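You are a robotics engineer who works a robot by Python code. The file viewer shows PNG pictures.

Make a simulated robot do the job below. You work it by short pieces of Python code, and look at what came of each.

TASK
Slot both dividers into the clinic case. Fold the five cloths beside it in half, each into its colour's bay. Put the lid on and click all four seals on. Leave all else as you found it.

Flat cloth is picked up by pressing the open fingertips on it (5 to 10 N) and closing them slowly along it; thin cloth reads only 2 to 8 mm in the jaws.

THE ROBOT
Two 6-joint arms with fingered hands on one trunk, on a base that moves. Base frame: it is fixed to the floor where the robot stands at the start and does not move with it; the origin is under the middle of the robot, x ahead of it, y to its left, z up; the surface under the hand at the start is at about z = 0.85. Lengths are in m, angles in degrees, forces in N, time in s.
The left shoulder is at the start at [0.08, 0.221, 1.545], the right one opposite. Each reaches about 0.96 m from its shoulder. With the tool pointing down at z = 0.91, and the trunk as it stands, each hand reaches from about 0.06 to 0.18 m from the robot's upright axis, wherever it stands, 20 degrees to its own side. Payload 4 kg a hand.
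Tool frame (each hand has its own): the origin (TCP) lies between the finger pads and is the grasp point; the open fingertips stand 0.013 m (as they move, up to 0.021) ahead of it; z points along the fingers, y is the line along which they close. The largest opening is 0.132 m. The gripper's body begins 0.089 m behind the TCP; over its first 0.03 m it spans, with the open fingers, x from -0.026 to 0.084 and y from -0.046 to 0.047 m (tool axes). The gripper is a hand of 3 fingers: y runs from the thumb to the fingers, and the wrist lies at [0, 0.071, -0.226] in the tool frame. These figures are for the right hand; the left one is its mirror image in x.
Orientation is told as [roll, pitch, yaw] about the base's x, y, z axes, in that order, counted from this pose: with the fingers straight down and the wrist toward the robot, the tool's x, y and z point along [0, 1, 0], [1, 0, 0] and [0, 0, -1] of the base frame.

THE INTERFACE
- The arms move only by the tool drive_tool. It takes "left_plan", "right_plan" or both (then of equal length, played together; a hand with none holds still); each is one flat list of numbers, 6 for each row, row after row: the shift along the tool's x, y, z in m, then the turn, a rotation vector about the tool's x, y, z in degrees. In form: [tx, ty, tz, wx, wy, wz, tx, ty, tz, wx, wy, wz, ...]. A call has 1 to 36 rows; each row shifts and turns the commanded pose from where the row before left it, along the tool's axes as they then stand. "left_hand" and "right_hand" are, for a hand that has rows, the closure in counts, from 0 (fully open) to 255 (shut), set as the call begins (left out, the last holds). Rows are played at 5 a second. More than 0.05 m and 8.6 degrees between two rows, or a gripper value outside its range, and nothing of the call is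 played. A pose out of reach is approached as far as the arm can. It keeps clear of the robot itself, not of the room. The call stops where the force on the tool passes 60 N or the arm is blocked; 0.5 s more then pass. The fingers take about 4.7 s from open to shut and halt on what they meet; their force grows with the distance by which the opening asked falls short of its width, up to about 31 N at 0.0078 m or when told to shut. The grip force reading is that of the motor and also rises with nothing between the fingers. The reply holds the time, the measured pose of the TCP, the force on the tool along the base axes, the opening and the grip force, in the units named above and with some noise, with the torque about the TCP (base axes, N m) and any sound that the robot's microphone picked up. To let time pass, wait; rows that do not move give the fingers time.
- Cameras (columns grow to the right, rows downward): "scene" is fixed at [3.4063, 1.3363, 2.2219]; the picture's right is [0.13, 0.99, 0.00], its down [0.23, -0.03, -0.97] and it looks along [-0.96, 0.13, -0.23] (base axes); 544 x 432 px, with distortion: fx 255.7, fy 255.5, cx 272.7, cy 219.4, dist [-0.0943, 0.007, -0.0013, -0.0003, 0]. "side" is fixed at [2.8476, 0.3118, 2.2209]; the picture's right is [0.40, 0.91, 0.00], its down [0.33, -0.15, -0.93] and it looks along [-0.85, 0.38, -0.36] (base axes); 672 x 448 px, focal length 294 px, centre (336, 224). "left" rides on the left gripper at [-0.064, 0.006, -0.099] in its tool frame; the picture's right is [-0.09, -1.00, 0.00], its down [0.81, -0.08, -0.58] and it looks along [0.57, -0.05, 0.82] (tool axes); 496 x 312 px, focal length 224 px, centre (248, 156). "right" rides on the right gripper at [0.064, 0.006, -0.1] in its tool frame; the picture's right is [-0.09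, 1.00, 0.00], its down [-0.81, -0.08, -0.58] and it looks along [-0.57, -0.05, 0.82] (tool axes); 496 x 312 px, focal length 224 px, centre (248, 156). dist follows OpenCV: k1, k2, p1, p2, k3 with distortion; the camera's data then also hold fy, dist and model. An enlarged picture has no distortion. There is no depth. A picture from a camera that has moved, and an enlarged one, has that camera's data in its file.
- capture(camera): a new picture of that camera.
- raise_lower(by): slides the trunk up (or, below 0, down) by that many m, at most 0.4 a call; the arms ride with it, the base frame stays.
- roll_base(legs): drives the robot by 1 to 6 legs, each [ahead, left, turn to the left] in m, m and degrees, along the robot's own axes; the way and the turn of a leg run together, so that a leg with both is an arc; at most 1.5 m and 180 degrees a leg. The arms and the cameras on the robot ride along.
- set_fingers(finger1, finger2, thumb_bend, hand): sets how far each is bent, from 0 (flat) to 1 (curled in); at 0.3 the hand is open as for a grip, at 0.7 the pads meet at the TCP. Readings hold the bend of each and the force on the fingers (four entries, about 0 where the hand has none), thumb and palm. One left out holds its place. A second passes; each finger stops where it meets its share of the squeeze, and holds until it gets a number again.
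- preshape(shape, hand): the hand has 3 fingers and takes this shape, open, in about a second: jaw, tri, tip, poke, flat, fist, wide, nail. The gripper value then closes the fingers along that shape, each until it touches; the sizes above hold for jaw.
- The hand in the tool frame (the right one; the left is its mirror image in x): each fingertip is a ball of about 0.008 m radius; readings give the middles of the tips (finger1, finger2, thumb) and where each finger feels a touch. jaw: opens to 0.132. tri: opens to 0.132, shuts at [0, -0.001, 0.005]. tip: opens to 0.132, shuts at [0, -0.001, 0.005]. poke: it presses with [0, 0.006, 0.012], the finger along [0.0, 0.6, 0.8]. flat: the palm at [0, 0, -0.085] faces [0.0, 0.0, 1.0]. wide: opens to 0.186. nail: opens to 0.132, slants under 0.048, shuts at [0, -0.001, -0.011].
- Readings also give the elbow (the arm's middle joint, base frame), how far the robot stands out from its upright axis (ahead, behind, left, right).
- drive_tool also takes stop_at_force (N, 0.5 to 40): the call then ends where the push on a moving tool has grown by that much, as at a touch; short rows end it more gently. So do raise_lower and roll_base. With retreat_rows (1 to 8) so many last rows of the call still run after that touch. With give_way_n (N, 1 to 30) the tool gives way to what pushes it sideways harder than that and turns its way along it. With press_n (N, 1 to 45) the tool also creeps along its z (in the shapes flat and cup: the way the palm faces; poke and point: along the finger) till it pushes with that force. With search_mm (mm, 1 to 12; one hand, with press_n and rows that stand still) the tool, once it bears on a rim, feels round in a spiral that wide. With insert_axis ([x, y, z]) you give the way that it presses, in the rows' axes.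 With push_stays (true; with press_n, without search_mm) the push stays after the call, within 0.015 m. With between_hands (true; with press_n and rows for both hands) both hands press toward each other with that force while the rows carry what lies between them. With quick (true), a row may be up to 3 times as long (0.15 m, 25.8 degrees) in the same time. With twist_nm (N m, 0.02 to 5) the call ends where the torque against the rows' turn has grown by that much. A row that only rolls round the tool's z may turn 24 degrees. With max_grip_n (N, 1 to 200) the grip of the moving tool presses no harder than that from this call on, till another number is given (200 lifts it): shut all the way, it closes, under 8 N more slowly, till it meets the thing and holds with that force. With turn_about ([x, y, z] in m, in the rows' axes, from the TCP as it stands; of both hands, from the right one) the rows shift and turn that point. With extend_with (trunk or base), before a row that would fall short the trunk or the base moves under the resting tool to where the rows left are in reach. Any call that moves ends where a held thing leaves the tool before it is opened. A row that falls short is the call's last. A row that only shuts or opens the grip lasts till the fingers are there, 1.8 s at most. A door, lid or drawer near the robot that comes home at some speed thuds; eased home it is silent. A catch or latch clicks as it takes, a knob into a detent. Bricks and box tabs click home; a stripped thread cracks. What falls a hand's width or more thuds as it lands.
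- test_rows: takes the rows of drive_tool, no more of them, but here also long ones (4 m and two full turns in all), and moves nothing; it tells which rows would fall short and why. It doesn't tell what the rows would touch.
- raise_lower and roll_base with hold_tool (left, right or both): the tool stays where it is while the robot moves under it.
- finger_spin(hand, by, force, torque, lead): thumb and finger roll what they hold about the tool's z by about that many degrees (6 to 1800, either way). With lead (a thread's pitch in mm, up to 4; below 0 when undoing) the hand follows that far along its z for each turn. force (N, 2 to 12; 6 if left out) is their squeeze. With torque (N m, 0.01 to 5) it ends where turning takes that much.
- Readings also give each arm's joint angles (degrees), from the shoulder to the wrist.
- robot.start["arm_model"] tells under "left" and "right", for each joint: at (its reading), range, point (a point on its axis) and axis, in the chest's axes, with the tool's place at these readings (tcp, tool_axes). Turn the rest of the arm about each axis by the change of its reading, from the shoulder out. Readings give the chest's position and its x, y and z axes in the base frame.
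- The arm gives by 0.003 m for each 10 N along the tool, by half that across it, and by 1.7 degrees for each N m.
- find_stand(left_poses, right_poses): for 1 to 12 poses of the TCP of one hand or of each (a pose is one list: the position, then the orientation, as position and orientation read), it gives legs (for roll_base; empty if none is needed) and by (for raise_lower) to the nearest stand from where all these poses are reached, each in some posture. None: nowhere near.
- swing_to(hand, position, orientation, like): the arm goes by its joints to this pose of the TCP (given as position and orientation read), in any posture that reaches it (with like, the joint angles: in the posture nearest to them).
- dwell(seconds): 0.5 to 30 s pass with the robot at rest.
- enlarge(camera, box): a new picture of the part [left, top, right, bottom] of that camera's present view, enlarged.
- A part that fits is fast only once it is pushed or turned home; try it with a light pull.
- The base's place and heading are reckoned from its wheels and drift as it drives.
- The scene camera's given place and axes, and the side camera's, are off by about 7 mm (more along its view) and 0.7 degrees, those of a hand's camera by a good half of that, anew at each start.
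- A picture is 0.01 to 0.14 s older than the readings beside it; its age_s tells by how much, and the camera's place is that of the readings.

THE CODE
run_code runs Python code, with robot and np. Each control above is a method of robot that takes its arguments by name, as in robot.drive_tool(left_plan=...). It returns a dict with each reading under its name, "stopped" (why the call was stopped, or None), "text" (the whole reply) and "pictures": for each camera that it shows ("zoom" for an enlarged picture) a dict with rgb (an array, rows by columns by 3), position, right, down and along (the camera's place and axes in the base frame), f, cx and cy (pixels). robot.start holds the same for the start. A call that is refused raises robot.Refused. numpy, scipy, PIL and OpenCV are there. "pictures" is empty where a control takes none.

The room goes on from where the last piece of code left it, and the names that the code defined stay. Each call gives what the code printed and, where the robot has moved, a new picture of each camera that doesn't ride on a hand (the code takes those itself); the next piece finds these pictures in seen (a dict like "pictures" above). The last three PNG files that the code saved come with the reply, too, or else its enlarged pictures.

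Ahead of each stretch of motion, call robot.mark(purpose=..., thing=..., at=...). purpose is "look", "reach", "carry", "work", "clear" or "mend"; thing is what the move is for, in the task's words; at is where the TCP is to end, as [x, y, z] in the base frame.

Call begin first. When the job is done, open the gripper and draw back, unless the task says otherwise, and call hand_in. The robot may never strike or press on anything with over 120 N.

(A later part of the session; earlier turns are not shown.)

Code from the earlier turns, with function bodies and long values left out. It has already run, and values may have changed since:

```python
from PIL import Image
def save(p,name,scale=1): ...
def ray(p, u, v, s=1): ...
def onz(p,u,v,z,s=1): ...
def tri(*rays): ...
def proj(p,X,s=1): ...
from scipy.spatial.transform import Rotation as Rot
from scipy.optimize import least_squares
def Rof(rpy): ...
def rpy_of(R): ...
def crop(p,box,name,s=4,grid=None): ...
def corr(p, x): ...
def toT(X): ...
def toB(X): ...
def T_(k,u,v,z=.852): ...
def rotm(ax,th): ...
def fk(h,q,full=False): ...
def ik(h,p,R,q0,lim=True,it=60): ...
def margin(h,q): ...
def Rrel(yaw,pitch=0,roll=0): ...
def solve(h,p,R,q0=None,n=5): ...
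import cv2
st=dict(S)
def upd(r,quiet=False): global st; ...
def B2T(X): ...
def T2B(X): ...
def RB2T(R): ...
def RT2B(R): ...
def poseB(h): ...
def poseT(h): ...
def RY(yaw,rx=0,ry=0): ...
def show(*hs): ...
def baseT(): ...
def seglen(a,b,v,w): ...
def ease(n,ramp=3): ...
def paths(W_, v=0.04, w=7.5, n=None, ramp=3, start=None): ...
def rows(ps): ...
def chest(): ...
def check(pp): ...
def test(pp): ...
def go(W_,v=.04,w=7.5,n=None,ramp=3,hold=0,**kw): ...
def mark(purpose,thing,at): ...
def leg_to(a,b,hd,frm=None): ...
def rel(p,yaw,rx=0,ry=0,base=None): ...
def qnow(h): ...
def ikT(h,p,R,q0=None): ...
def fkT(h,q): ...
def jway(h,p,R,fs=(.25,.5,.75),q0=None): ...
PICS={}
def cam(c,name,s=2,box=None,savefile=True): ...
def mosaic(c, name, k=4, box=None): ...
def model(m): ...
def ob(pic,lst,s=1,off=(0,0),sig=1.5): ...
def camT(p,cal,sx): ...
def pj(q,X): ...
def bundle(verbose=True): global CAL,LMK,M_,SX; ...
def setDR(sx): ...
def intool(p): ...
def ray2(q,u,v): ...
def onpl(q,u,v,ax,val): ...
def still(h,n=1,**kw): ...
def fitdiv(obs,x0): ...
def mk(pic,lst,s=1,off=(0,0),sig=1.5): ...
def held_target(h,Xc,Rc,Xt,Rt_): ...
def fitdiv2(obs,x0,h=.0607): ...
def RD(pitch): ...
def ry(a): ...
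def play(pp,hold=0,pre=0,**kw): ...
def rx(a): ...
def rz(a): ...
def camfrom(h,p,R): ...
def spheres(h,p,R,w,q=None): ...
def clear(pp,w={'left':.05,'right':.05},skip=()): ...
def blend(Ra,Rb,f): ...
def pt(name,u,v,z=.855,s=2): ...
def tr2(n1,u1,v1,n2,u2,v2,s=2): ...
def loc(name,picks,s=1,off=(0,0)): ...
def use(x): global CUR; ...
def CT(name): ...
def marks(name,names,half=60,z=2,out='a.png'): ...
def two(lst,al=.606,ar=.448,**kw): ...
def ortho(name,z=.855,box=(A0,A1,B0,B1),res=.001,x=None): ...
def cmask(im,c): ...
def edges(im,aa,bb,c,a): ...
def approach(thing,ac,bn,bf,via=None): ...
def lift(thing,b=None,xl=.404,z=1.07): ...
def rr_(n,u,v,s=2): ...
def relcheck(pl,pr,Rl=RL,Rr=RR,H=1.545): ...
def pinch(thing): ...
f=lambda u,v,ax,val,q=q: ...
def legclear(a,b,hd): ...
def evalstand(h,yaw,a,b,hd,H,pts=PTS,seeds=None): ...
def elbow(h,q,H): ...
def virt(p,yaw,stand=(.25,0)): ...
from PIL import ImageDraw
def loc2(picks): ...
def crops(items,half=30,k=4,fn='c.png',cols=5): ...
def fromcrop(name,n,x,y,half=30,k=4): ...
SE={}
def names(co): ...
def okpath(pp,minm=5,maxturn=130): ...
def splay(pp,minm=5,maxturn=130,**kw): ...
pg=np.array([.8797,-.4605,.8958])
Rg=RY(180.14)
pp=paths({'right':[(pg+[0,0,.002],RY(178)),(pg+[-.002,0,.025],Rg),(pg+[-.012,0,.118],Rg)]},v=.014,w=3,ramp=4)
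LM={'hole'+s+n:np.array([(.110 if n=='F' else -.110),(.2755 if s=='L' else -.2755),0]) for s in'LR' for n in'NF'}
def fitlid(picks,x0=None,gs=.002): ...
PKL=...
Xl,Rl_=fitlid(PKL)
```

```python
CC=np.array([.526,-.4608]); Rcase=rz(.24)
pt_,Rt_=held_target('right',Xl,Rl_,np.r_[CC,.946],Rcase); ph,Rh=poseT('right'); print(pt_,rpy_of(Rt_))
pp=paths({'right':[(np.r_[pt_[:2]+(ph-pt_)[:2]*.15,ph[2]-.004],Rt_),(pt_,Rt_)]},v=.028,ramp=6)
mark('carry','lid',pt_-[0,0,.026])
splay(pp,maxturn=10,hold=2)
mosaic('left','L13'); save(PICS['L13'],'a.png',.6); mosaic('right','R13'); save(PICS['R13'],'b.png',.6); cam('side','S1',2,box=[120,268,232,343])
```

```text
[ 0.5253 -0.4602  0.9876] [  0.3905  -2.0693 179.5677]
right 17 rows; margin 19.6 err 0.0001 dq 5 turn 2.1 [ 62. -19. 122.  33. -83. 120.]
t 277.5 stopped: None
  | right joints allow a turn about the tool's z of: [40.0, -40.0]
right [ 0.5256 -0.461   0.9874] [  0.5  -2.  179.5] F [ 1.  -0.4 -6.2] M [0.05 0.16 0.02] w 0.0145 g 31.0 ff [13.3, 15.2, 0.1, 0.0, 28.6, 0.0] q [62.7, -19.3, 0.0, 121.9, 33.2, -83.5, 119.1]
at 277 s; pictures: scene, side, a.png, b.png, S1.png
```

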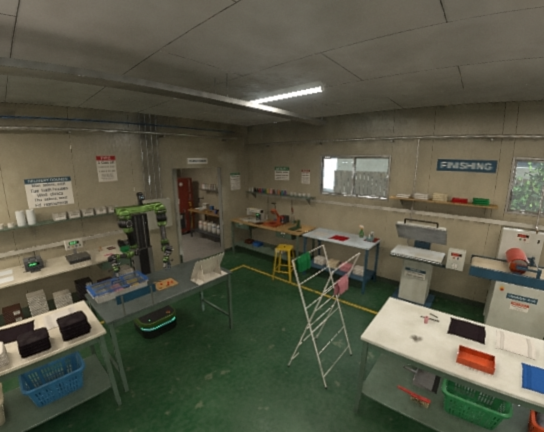

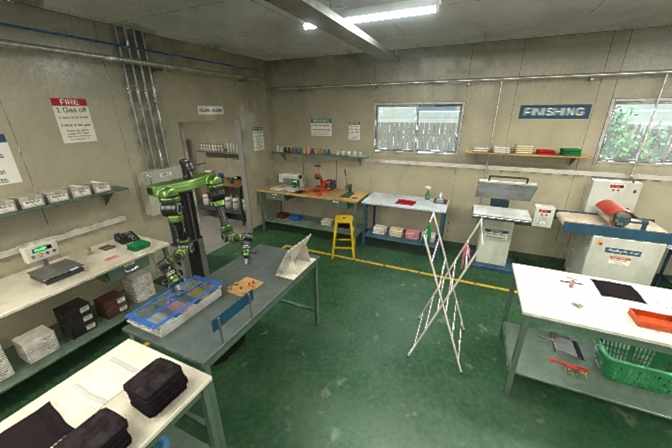

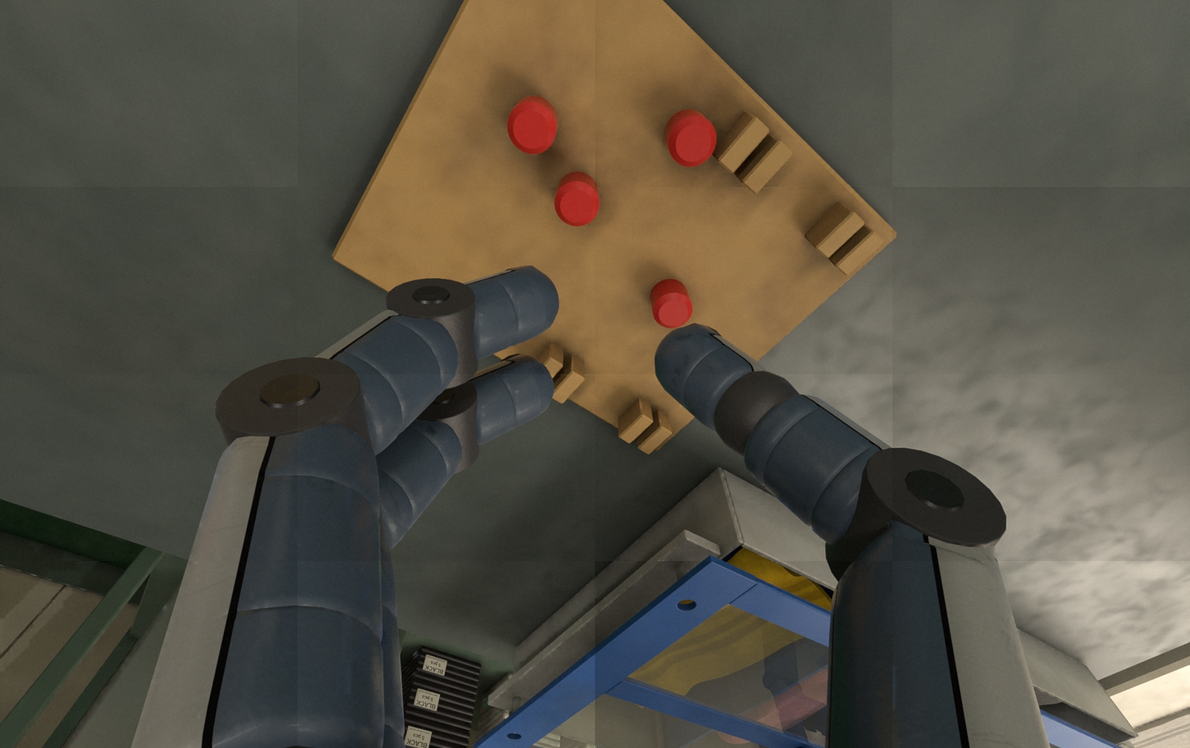

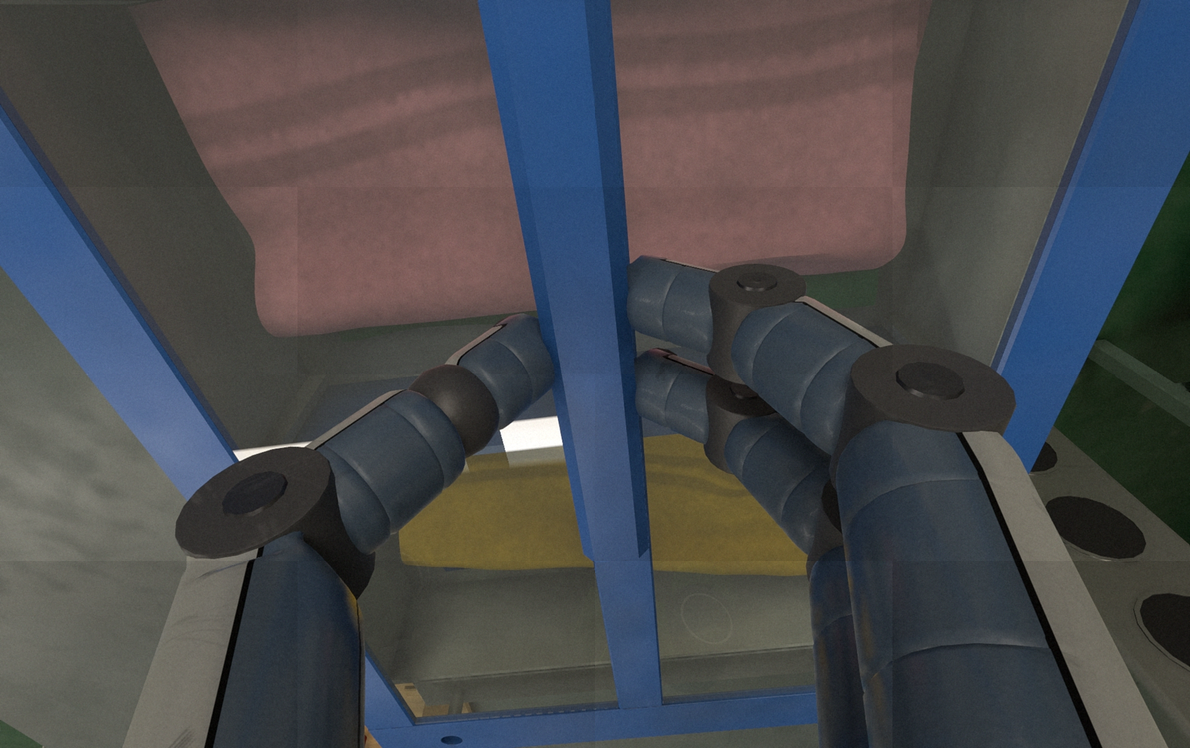

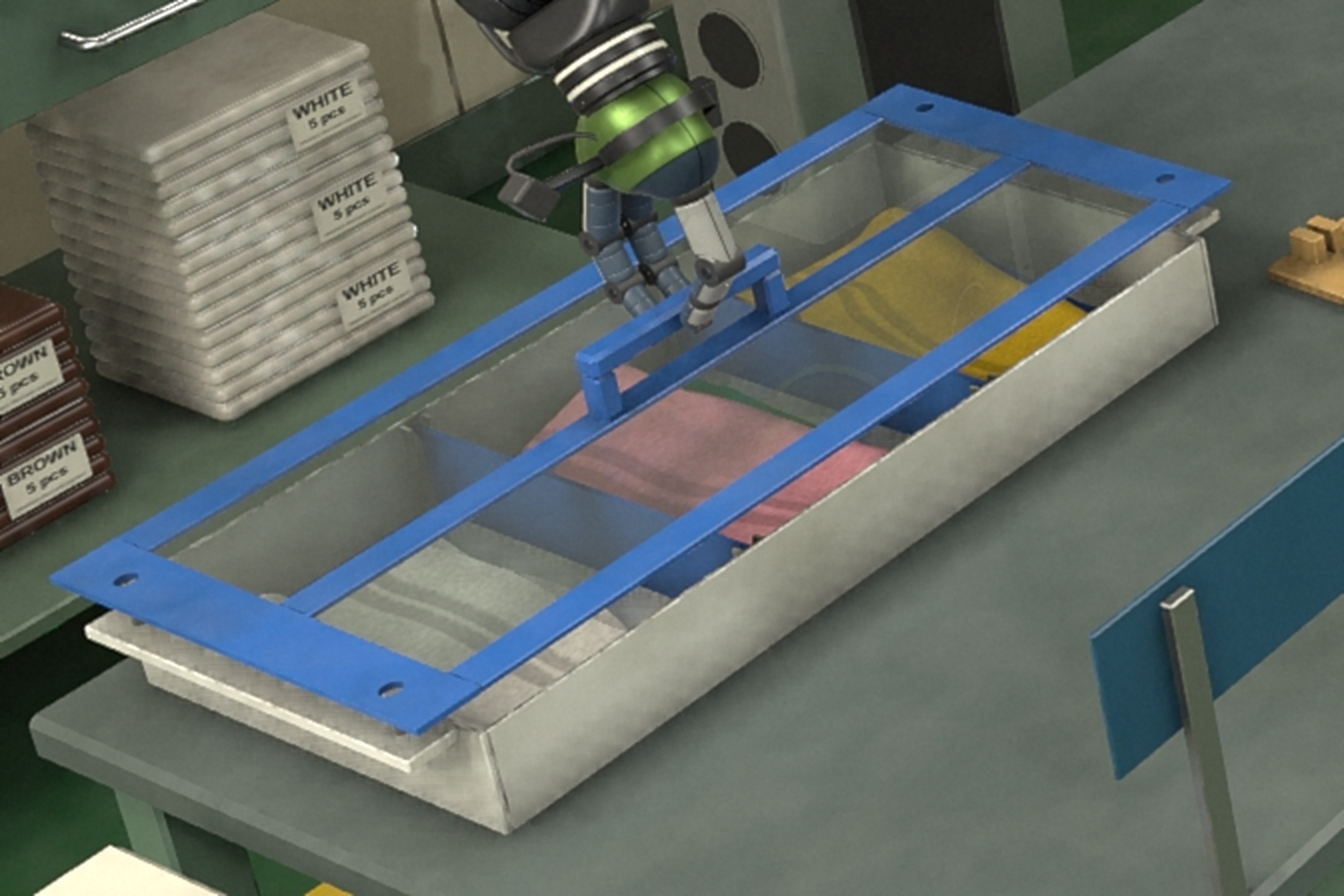

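```python
cam('scene','S2',2,box=[90,268,160,324])
PKL=[('S1','holeRN',125,580,2),('S1','holeRF',390,689,2),('S1','holeLN',924,107,2),('S1','holeLF',1165,178,2),('S1','lidRN',51,579,2),('S1','lidRF',417,729,2),('S1','lidLN',900,84,2),('S1','lidLF',1232,181,2),('R13','holeLF',451,740,.6),('L13','holeLF',686,605,.6),('L13','holeLN',513,736,.6),('L13','lidLF',711,560,.6)]
Xl,Rl_=fitlid(PKL)
crops([(p_[0],Xl+Rl_@LM[p_[1]]) for p_ in PKL]+[('S2',Xl+Rl_@LM[n]) for n in('holeRN','holeRF','holeLF','lidRF')]+[('S1','flRF'),('S1','flRN'),('S2','flRF'),('S2','cbRF')],half=20,k=6)
for n in('LN','LF','RN','RF'): print(n,((Xl+Rl_@LM['hole'+n])-LMK['pin'+n]).round(4))
```

```text
lid [ 0.5252 -0.4614  0.9453] rpy [-0.01  0.27  0.23] res mm [[1.0, 0.1], [0.6, 0.2], [1.0, 0.2], [0.6, -0.2], [0.2, -1.1], [-0.3, 0.3], [0.1, -0.0], [-1.1, -0.7], [0.7, -1.9], [0.2, 0.3], [1.2, 0.2], [0.2, 1.5]] grip [-0.0006 -0.0004 -0.0001]
LN [-0.0007 -0.0006  0.0115]
LF [-0.0008 -0.0007  0.0105]
RN [-0.0008 -0.0006  0.0117]
RF [-0.0008 -0.0006  0.0106]
at 277 s; pictures: S2.png, c.png
```

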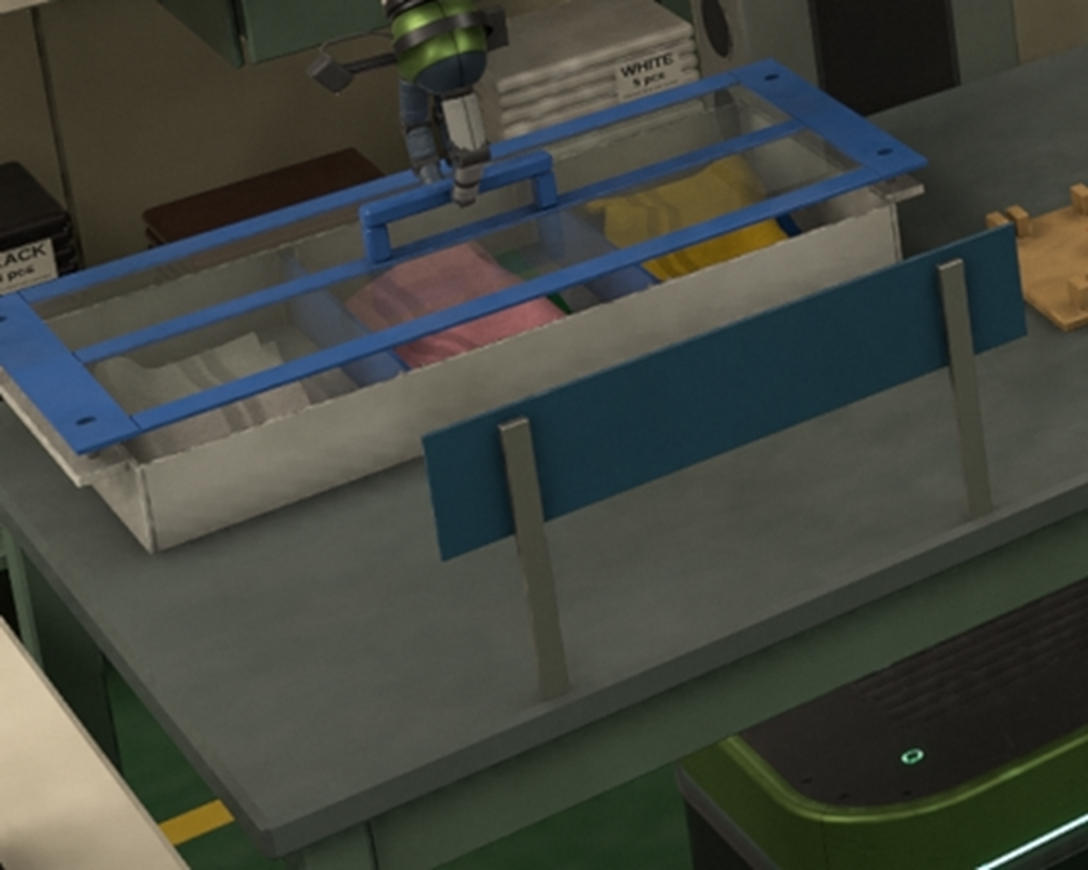

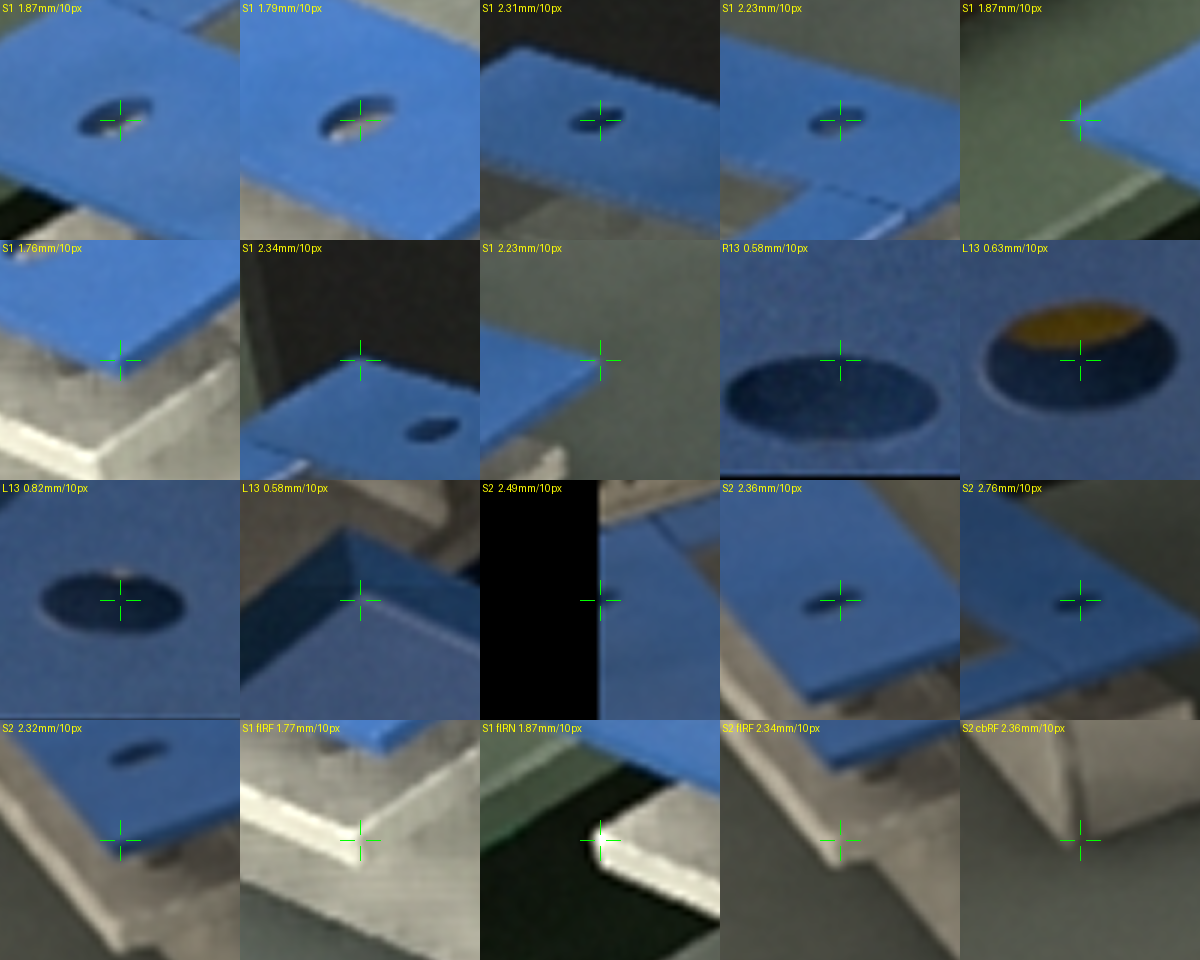

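```python
ph,Rh=poseT('right')
pp=paths({'right':[(ph+[.0007,.0006,-.006],Rh),(ph+[.0007,.0006,-.0285],Rh)]},v=.003,ramp=1)
splay(pp,maxturn=3,stop_at_force=6)
mosaic('left','L13'); save(PICS['L13'],'a.png',.6); cam('side','S1',2,box=[120,268,232,343])
```

```text
right 10 rows; margin 25.8 err 0.0001 dq 1 turn 0.0 [ 62. -19. 117.  33. -79. 117.]
t 280.1 stopped: stopped in row 10 (right hand): the force on the tool changed by as much as was asked; the commanded pose now lies on the row's line, as far along as the tool got
  | right joints allow a turn about the tool's z of: [40.0, -50.0]
  | stopped in row 10 (right hand): the force on the tool changed by as much as was asked; the commanded pose now lies on the row's line, as far along as the tool got
right [ 0.5265 -0.4603  0.9639] [  0.4  -2.  179.5] F [ 0.2 -0.8 -5.3] M [0.11 0.06 0.01] w 0.0145 g 31.1 ff [14.1, 15.7, 0.0, 0.1, 29.6, 0.0] q [62.5, -19.6, 0.0, 118.2, 33.4, -80.1, 117.1]
at 280 s; pictures: scene, side, a.png, S1.png
```

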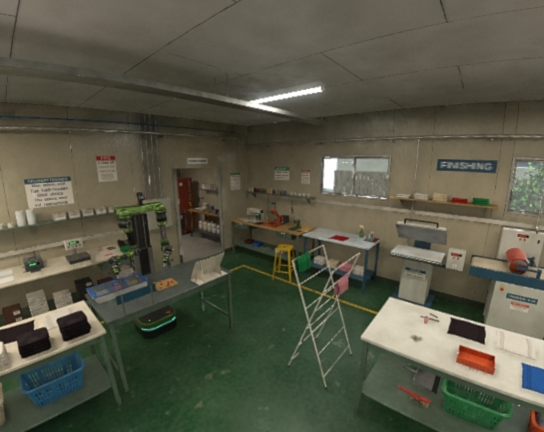

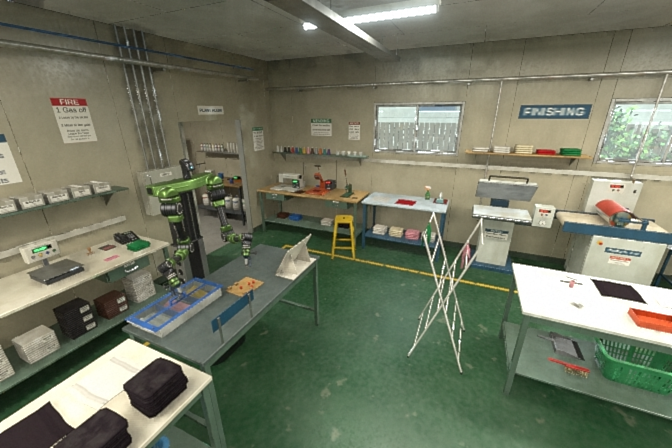

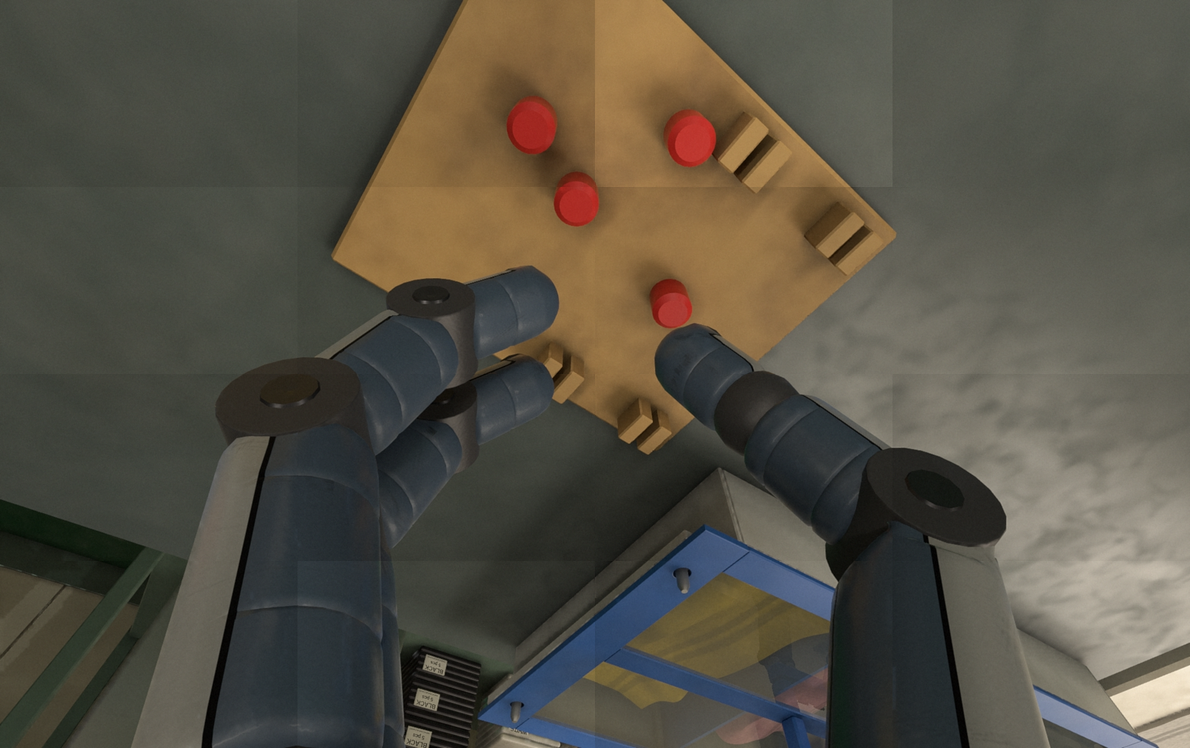

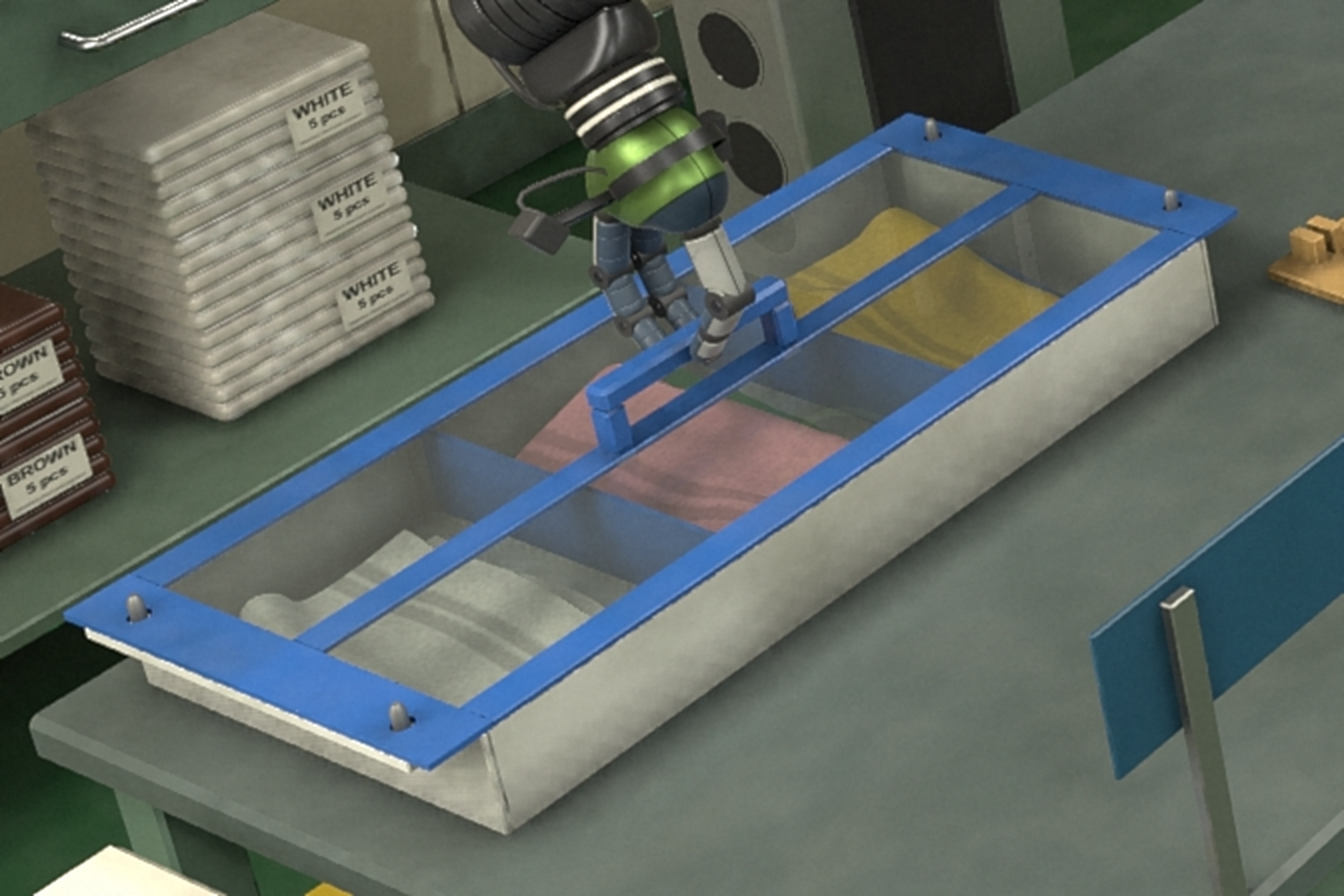

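```python
def circ(X,r,Rm=np.eye(3),n=48): t_=np.linspace(0,2*np.pi,n); return np.array(X)+np.c_[r*np.cos(t_),r*np.sin(t_),0*t_]@Rm.T
def sealov(name,tops,half=70,k=3,fn='b.png',Rs=None,hgt=.02,cols=4):
    T=[]; q=CT(name)
    for i,X in enumerate(tops):
        Rm=np.eye(3) if Rs is None else Rs[i]; u,v=pj(q,X-Rm@[0,0,.007])
        M=np.array([[k,0,k*(half-u+.5)-.5],[0,k,k*(half-v+.5)-.5]]); im=Image.fromarray(cv2.warpAffine(PICS[name]['rgb'],M,(2*half*k,2*half*k),flags=cv2.INTER_CUBIC)); d=ImageDraw.Draw(im)
        for dz,r_ in((0,.008),(-.003,.011),(-hgt,.011)):
            for x_,y_ in (pj(q,circ(X+Rm@[0,0,dz],r_,Rm,36))-[u,v]+half)*k-.5: d.ellipse([x_-1,y_-1,x_+1,y_+1],fill=(0,255,0))
        T.append(np.array(im))
    Image.fromarray(np.hstack(T)).save(fn)
for n,(u,v) in {'s1':(670,311),'s2':(576,205),'s3':(531,129),'s4':(692,143)}.items():
    SE[n]=np.r_[pt('L13',u,v,.8775,.6),.8775]; print(n,SE[n])
sealov('L13',[SE[n] for n in SE],half=60,k=3,hgt=.0195)
cam('side','H1',2,box=[232,276,262,296],savefile=False); sealov('H1',[SE[n] for n in SE],half=45,k=4,hgt=.0195,fn='c.png')
im=Image.fromarray(PICS['L13']['rgb'][120:360,1080:1360]).resize((1120,960),Image.LANCZOS); im.save('a.png')
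```

```text
s1 [ 0.7681 -0.0748  0.8775]
s2 [ 0.7876 -0.0002  0.8775]
s3 [0.8048 0.0353 0.8775]
s4 [ 0.8413 -0.0286  0.8775]
at 280 s; pictures: b.png, c.png, a.png
```

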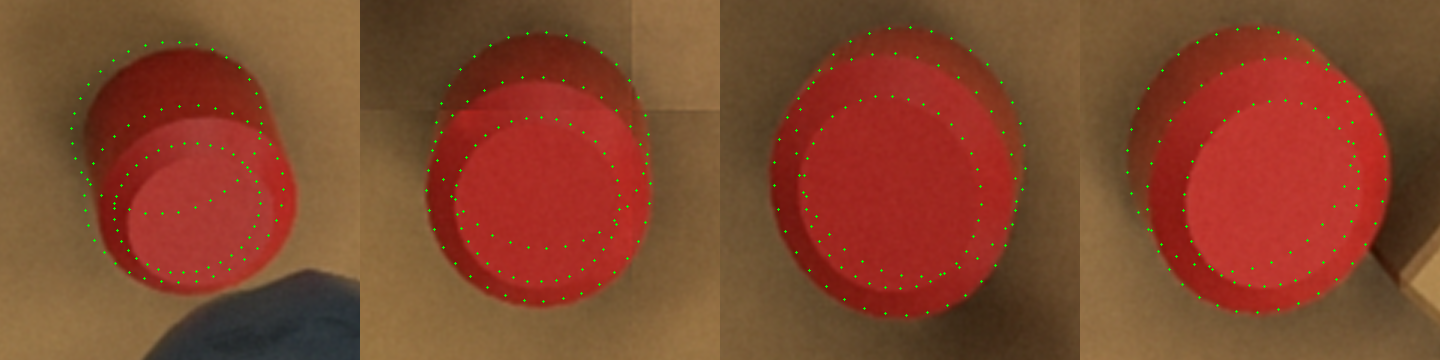

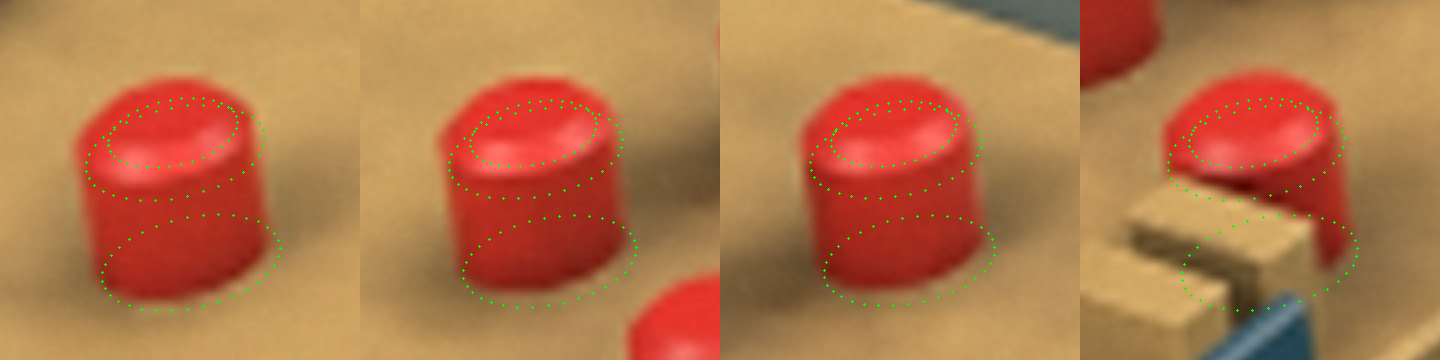

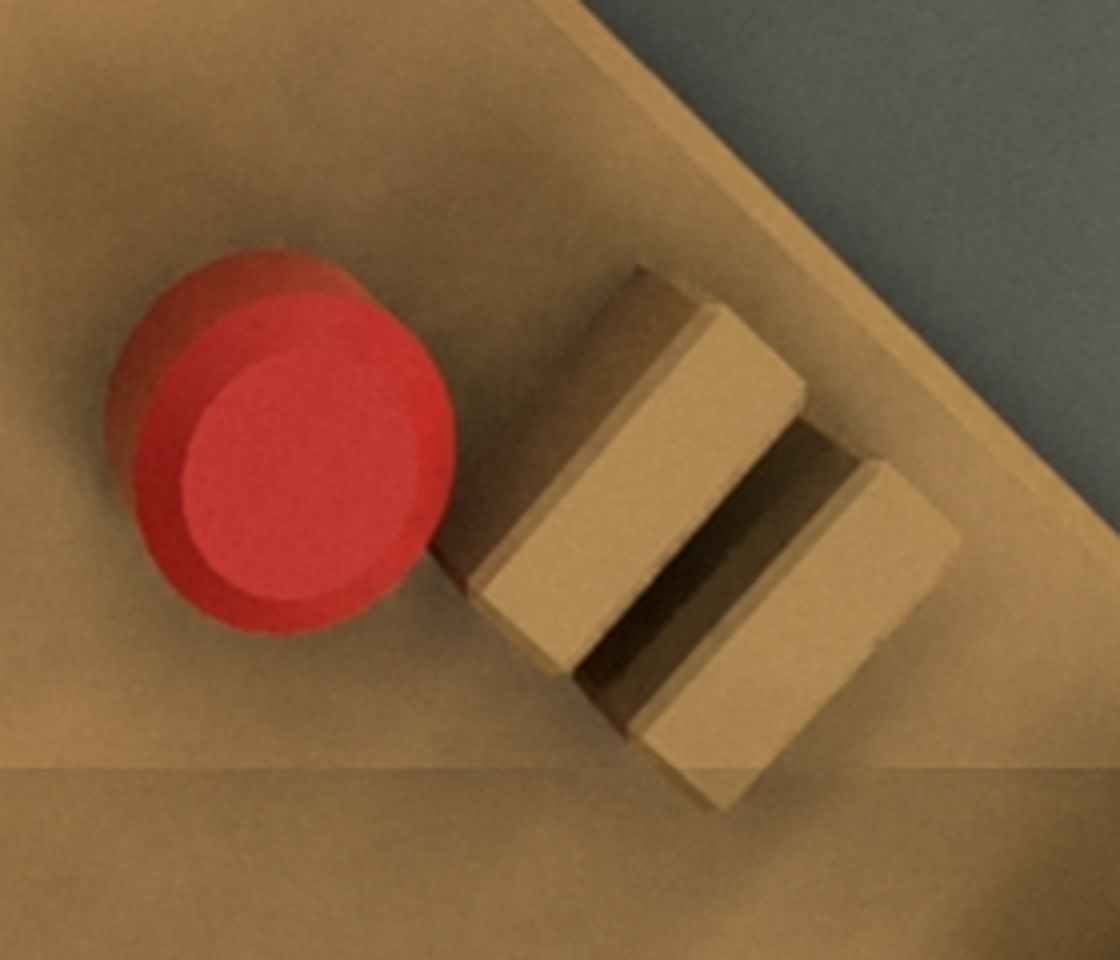

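```python
for n,(du,dv) in {'s1':(4.3,4),'s2':(0,2),'s3':(-.3,.7),'s4':(.7,0)}.items():
    u,v=pj(CT('L13'),SE[n]); SE[n]=np.r_[pt('L13',u+du-.5,v+dv-.5,.879,1),.879]; print(n,SE[n])
blk=[pt('L13',1080+u/4,120+v/4,.879,1) for u,v in((470,595),(712,302),(962,535),(722,812))]; print('block top',blk,'foot',pt('L13',1080+640/4,120+265/4,.859,1))
lo=np.min(blk,0); hi=np.max(blk,0); BL=[(lo,hi),(lo+[0,-.07],hi+[0,-.07]),(lo+[-.17,.009],hi+[-.17,.009]),(lo+[-.17,-.061],hi+[-.17,-.061])]
def gapfor(n,yaw,others,wopen=.036):
    ey=np.array([np.cos(np.radians(yaw)),np.sin(np.radians(yaw))]); ex=np.array([-ey[1],ey[0]]); c_=SE[n][:2]-ey*.0016; g_=9
    for y in np.linspace(.0163,wopen/2+.008+.018,8):
        for P_ in(c_+ey*y+ex*.012,c_+ey*y-ex*.012,c_-ey*(y+.001)):
            for lo_,hi_ in BL: g_=min(g_,np.linalg.norm(P_-np.clip(P_,lo_,hi_))-.009)
            for o in others: g_=min(g_,np.linalg.norm(P_-SE[o][:2])-.02)
    return round(g_*1000,1)
bs=baseT()
for h,n,others,ys in(('left','s3',['s1','s2','s4'],range(80,141,10)),('left','s4',['s2'],range(30,141,10)),('right','s1',['s2','s4'],range(-150,-79,10)),('right','s2',[],range(-150,-79,10))):
    print(h,n,[(y,float(gapfor(n,y,others)),int(evalstand(h,y,bs[0],bs[1],bs[2],1.545,pts=[SE[n],SE[n]+[0,0,.09]],seeds=[[0,10,70,30,-70,110]])[0])) for y in ys])
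```

```text
s1 [ 0.7682 -0.0763  0.879 ]
s2 [ 0.7876 -0.0003  0.879 ]
s3 [0.805  0.0353 0.879 ]
s4 [ 0.8415 -0.0284  0.879 ]
block top [array([ 0.8423, -0.0434]), array([ 0.8654, -0.0442]), array([ 0.8644, -0.0689]), array([ 0.8413, -0.0685])] foot [ 0.8648 -0.0447]
left s3 [(80, -9.0, 22), (90, -2.6, 27), (100, 3.4, 33), (110, 8.5, 39), (120, 6.8, 39), (130, 8.8, 28), (140, 13.7, 17)]
left s4 [(30, 3.0, -36), (40, 5.6, -11), (50, 3.0, -31), (60, 0.2, 18), (70, -2.7, 23), (80, -5.9, 29), (90, -9.0, 34), (100, -9.0, 40), (110, -9.0, 45), (120, -9.0, 35), (130, -9.0, 24), (140, -9.0, 11)]
right s1 [(-150, 21.1, 5), (-140, 21.6, 18), (-130, 21.6, 29), (-120, 15.8, 40), (-110, 12.3, 37), (-100, 12.1, 31), (-90, 15.1, 25), (-80, 20.7, 19)]
right s2 [(-150, 45.7, -4), (-140, 45.4, 8), (-130, 47.5, 21), (-120, 47.2, 33), (-110, 44.2, 43), (-100, 39.4, 37), (-90, 32.7, 32), (-80, 25.7, 26)]
at 280 s; pictures: none, as the robot has not moved
```

```python
def SG(yaw,t=-3): return RY(yaw)@rx(t)
def sealgrip(n,yaw): R_=SG(yaw); return np.r_[SE[n][:2],.8712]-R_@[0,.0016,.0036],R_
gl,Rgl=sealgrip('s3',114); ph,Rh=poseT('right'); pl,Rl=poseT('left')
ppl=paths({'left':[(gl+[0,0,.04],Rgl),(gl,Rgl)]},v=.025); N=len(ppl['left'])-1
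pp={'left':ppl['left'],'right':[(ph-[0,0,.0022*min(1,i/3)],Rh) for i in range(N+1)]}
mark('reach','seal (first)',gl)
splay(pp,maxturn=15,left_hand=182,hold=1)
mosaic('left','L14',box=(124,78,372,234)); save(PICS['L14'],'a.png',1); sealov('L14',[SE['s3']],half=130,k=3)
```

```text
left 9 rows; margin 32.4 err 0.0001 dq 5 turn 6.1 [-15.  13.  69.  32. -61. 119.]
right 9 rows; margin 29.3 err 0.0000 dq 1 turn 0.0 [ 62. -19. 117.  33. -79. 118.]
t 282.4 stopped: None
  | left joints allow a turn about the tool's z of: [120.0, -30.0]
  | right joints allow a turn about the tool's z of: [40.0, -50.0]
left [0.8056 0.0342 0.8755] [  0.1  -2.8 114. ] F [1.2 1.6 2. ] M [-0.25  0.2  -0.03] w 0.038 g 0.2 ff [0.0, 0.0, 0.1, 0.1, 0.2, 0.1] q [-15.3, 11.8, 0.0, 70.9, 32.2, -61.1, 119.2]
right [ 0.5264 -0.4601  0.9636] [  0.6  -1.9 179.5] F [ 1.3 -3.3  0.9] M [0.09 0.04 0.02] w 0.0145 g 30.7 ff [13.9, 15.8, 0.1, 0.0, 30.7, 0.0] q [62.5, -19.7, 0.0, 118.1, 33.5, -79.9, 117.0]
at 282 s; pictures: scene, side, a.png, b.png
```

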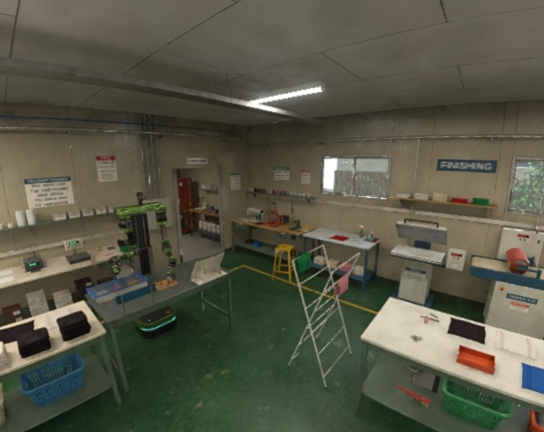

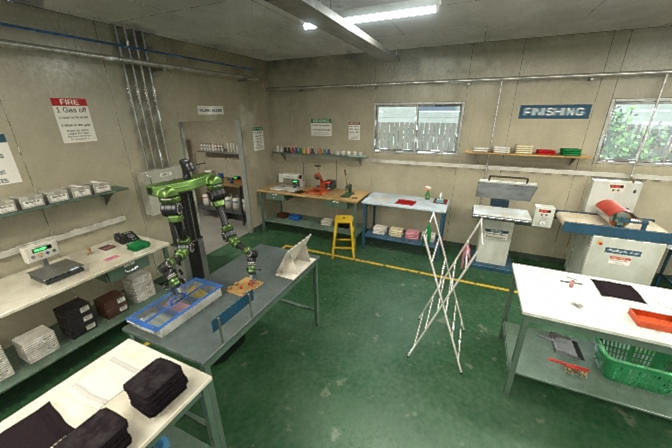

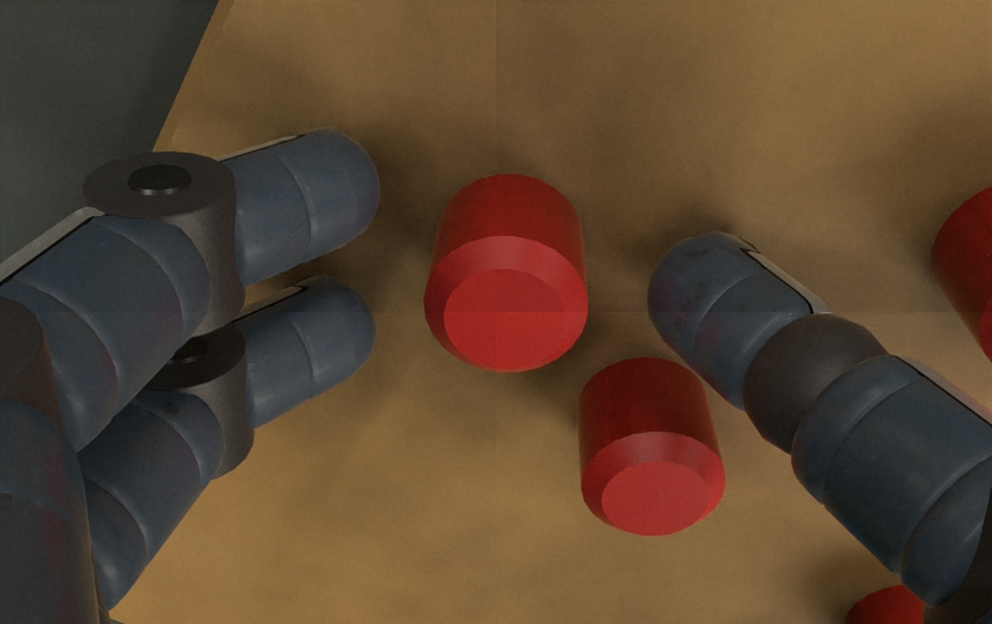

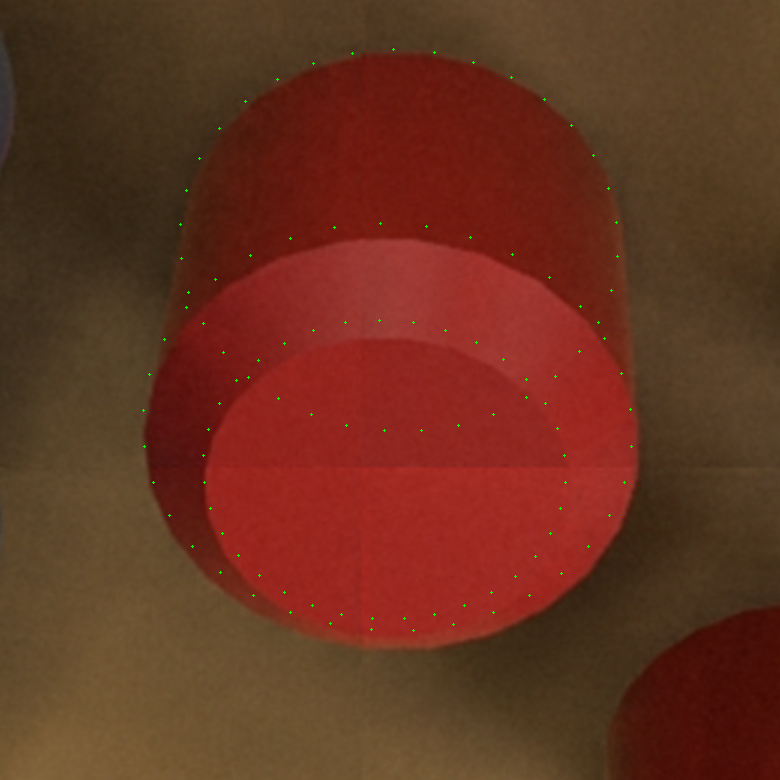

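```python
still(['left','right'],4,left_hand=255,right_hand=182); print(st['left_fingertips'])
from scipy.ndimage import map_coordinates, gaussian_filter
SH=.021
def fitseal(name,top0,R0_=np.eye(3),fixtilt=False,it=5,fn='b.png',half=150,k=3):
    q=CT(name); img=PICS[name]['rgb'].astype(float); red=(img[...,0]+1)/(img[...,1]+img[...,2]+3+img[...,0]); red=gaussian_filter(red,1); lum=gaussian_filter(np.log(img[...,0]+5),1)
    t_=np.linspace(0,2*np.pi,60,endpoint=False); cs=np.c_[np.cos(t_),np.sin(t_),0*t_]
    def model(x):
        Rm=Rot.from_rotvec(np.radians([x[3],x[4],0])).as_matrix()@R0_; vd=Rm.T@(q['position']-x[:3]); vd[2]=0; vd/=np.linalg.norm(vd); fr=cs@vd
        P_=np.vstack([cs*.008,cs*.011-[0,0,.003],cs*.011-[0,0,SH]]); Nn=np.vstack([cs,cs,cs])
        kind=np.r_[np.where(fr>-.3,1,0),np.where(fr>.35,1,np.where(fr<-.05,2,0)),np.where(fr>.25,2,0)]
        return x[:3]+P_@Rm.T,Nn@Rm.T,kind,Rm
    x=np.r_[top0,0,0]
    for i in range(it):
        P_,Nn,kind,Rm=model(x); uv=pj(q,P_); tg=pj(q,P_+1e-4*np.cross(Rm[:,2],Nn))-uv; nn=np.c_[tg[:,1],-tg[:,0]]; nn/=np.linalg.norm(nn,axis=1)[:,None]
        nn*=np.sign((nn*(pj(q,P_+1e-4*Nn)-uv)).sum(1))[:,None]
        w=[16,10,6,4,4,4][i]*q['f']/896; s=np.linspace(-w,w,41); S_=uv[:,None]+nn[:,None]*s[None,:,None]-.5
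        sm=lambda im:map_coordinates(im,[S_[...,1],S_[...,0]],order=1,mode='nearest')
        rr2=sm(red); g2=-np.gradient(rr2,s,axis=1); g1=np.abs(np.gradient(sm(lum),s,axis=1))*(rr2>.55)
        g_=np.where((kind==2)[:,None],g2,g1); j=g_.argmax(1); ok=(kind>0)&(g_.max(1)>np.where(kind==2,.012,.008))&(j>0)&(j<40)&(rr2[:,0]>.55)
        tgt=uv+nn*s[j][:,None]
        f_=lambda y:np.r_[((pj(q,model(y)[0])-tgt)*nn).sum(1)[ok],y[3:]*(100 if fixtilt else .05),(y[:3]-top0)/.002]
        so=least_squares(f_,x,loss='soft_l1',f_scale=.7,x_scale=[.001,.001,.001,1,1]); x=so.x
    Rm=model(x)[3]; print(name,'top',x[:3].round(4),'axis tilt a,b (deg)',np.degrees(Rm[:2,2]).round(1),'bottom',(x[:3]-Rm@[0,0,SH]).round(4),'n',ok.sum(),'med res',np.median(np.abs(so.fun[:-5])).round(2))
    if fn: sealov(name,[x[:3]],half=half,k=k,fn=fn,Rs=[Rm],hgt=SH)
    return x[:3],Rm
fitseal('L14',SE['s3']+[0,0,.001],fn=None)
mosaic('left','L15',box=(124,78,372,234)); save(PICS['L15'],'a.png',1); Xs,Rs_=fitseal('L15',SE['s3']+[0,0,.001])
```

```text
t 285.9 stopped: None
  | left joints allow a turn about the tool's z of: [130.0, -30.0]
  | right joints allow a turn about the tool's z of: [40.0, -50.0]
left [0.8055 0.0343 0.8754] [  0.1  -2.8 114. ] F [1.3 1.6 1.7] M [-0.26  0.22 -0.03] w 0.0147 g 28.9 ff [13.6, 12.0, 0.0, 0.1, 24.5, 0.0] q [-15.3, 11.8, 0.0, 70.9, 32.2, -61.0, 119.2]
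right [ 0.5261 -0.4598  0.9642] [  0.5  -2.  179.5] F [ 0.7 -0.2  0. ] M [0.04 0.12 0.01] w 0.0382 g 0.1 ff [0.0, 0.0, 0.0, 0.0, 0.0, 0.0] q [62.5, -19.7, 0.0, 118.2, 33.5, -80.0, 117.1]
[[-0.012, 0.011, 0.0058], [0.0126, 0.0122, 0.0042], [0.0, -0.015, 0.0025]]
L14 top [0.8051 0.0352 0.8805] axis tilt a,b (deg) [0.1 0.3] bottom [0.8051 0.0351 0.8595] n 110 med res 0.4
L15 top [0.8045 0.0364 0.8835] axis tilt a,b (deg) [-0.4  4.6] bottom [0.8046 0.0347 0.8626] n 101 med res 0.21
at 286 s; pictures: scene, side, a.png, b.png
```

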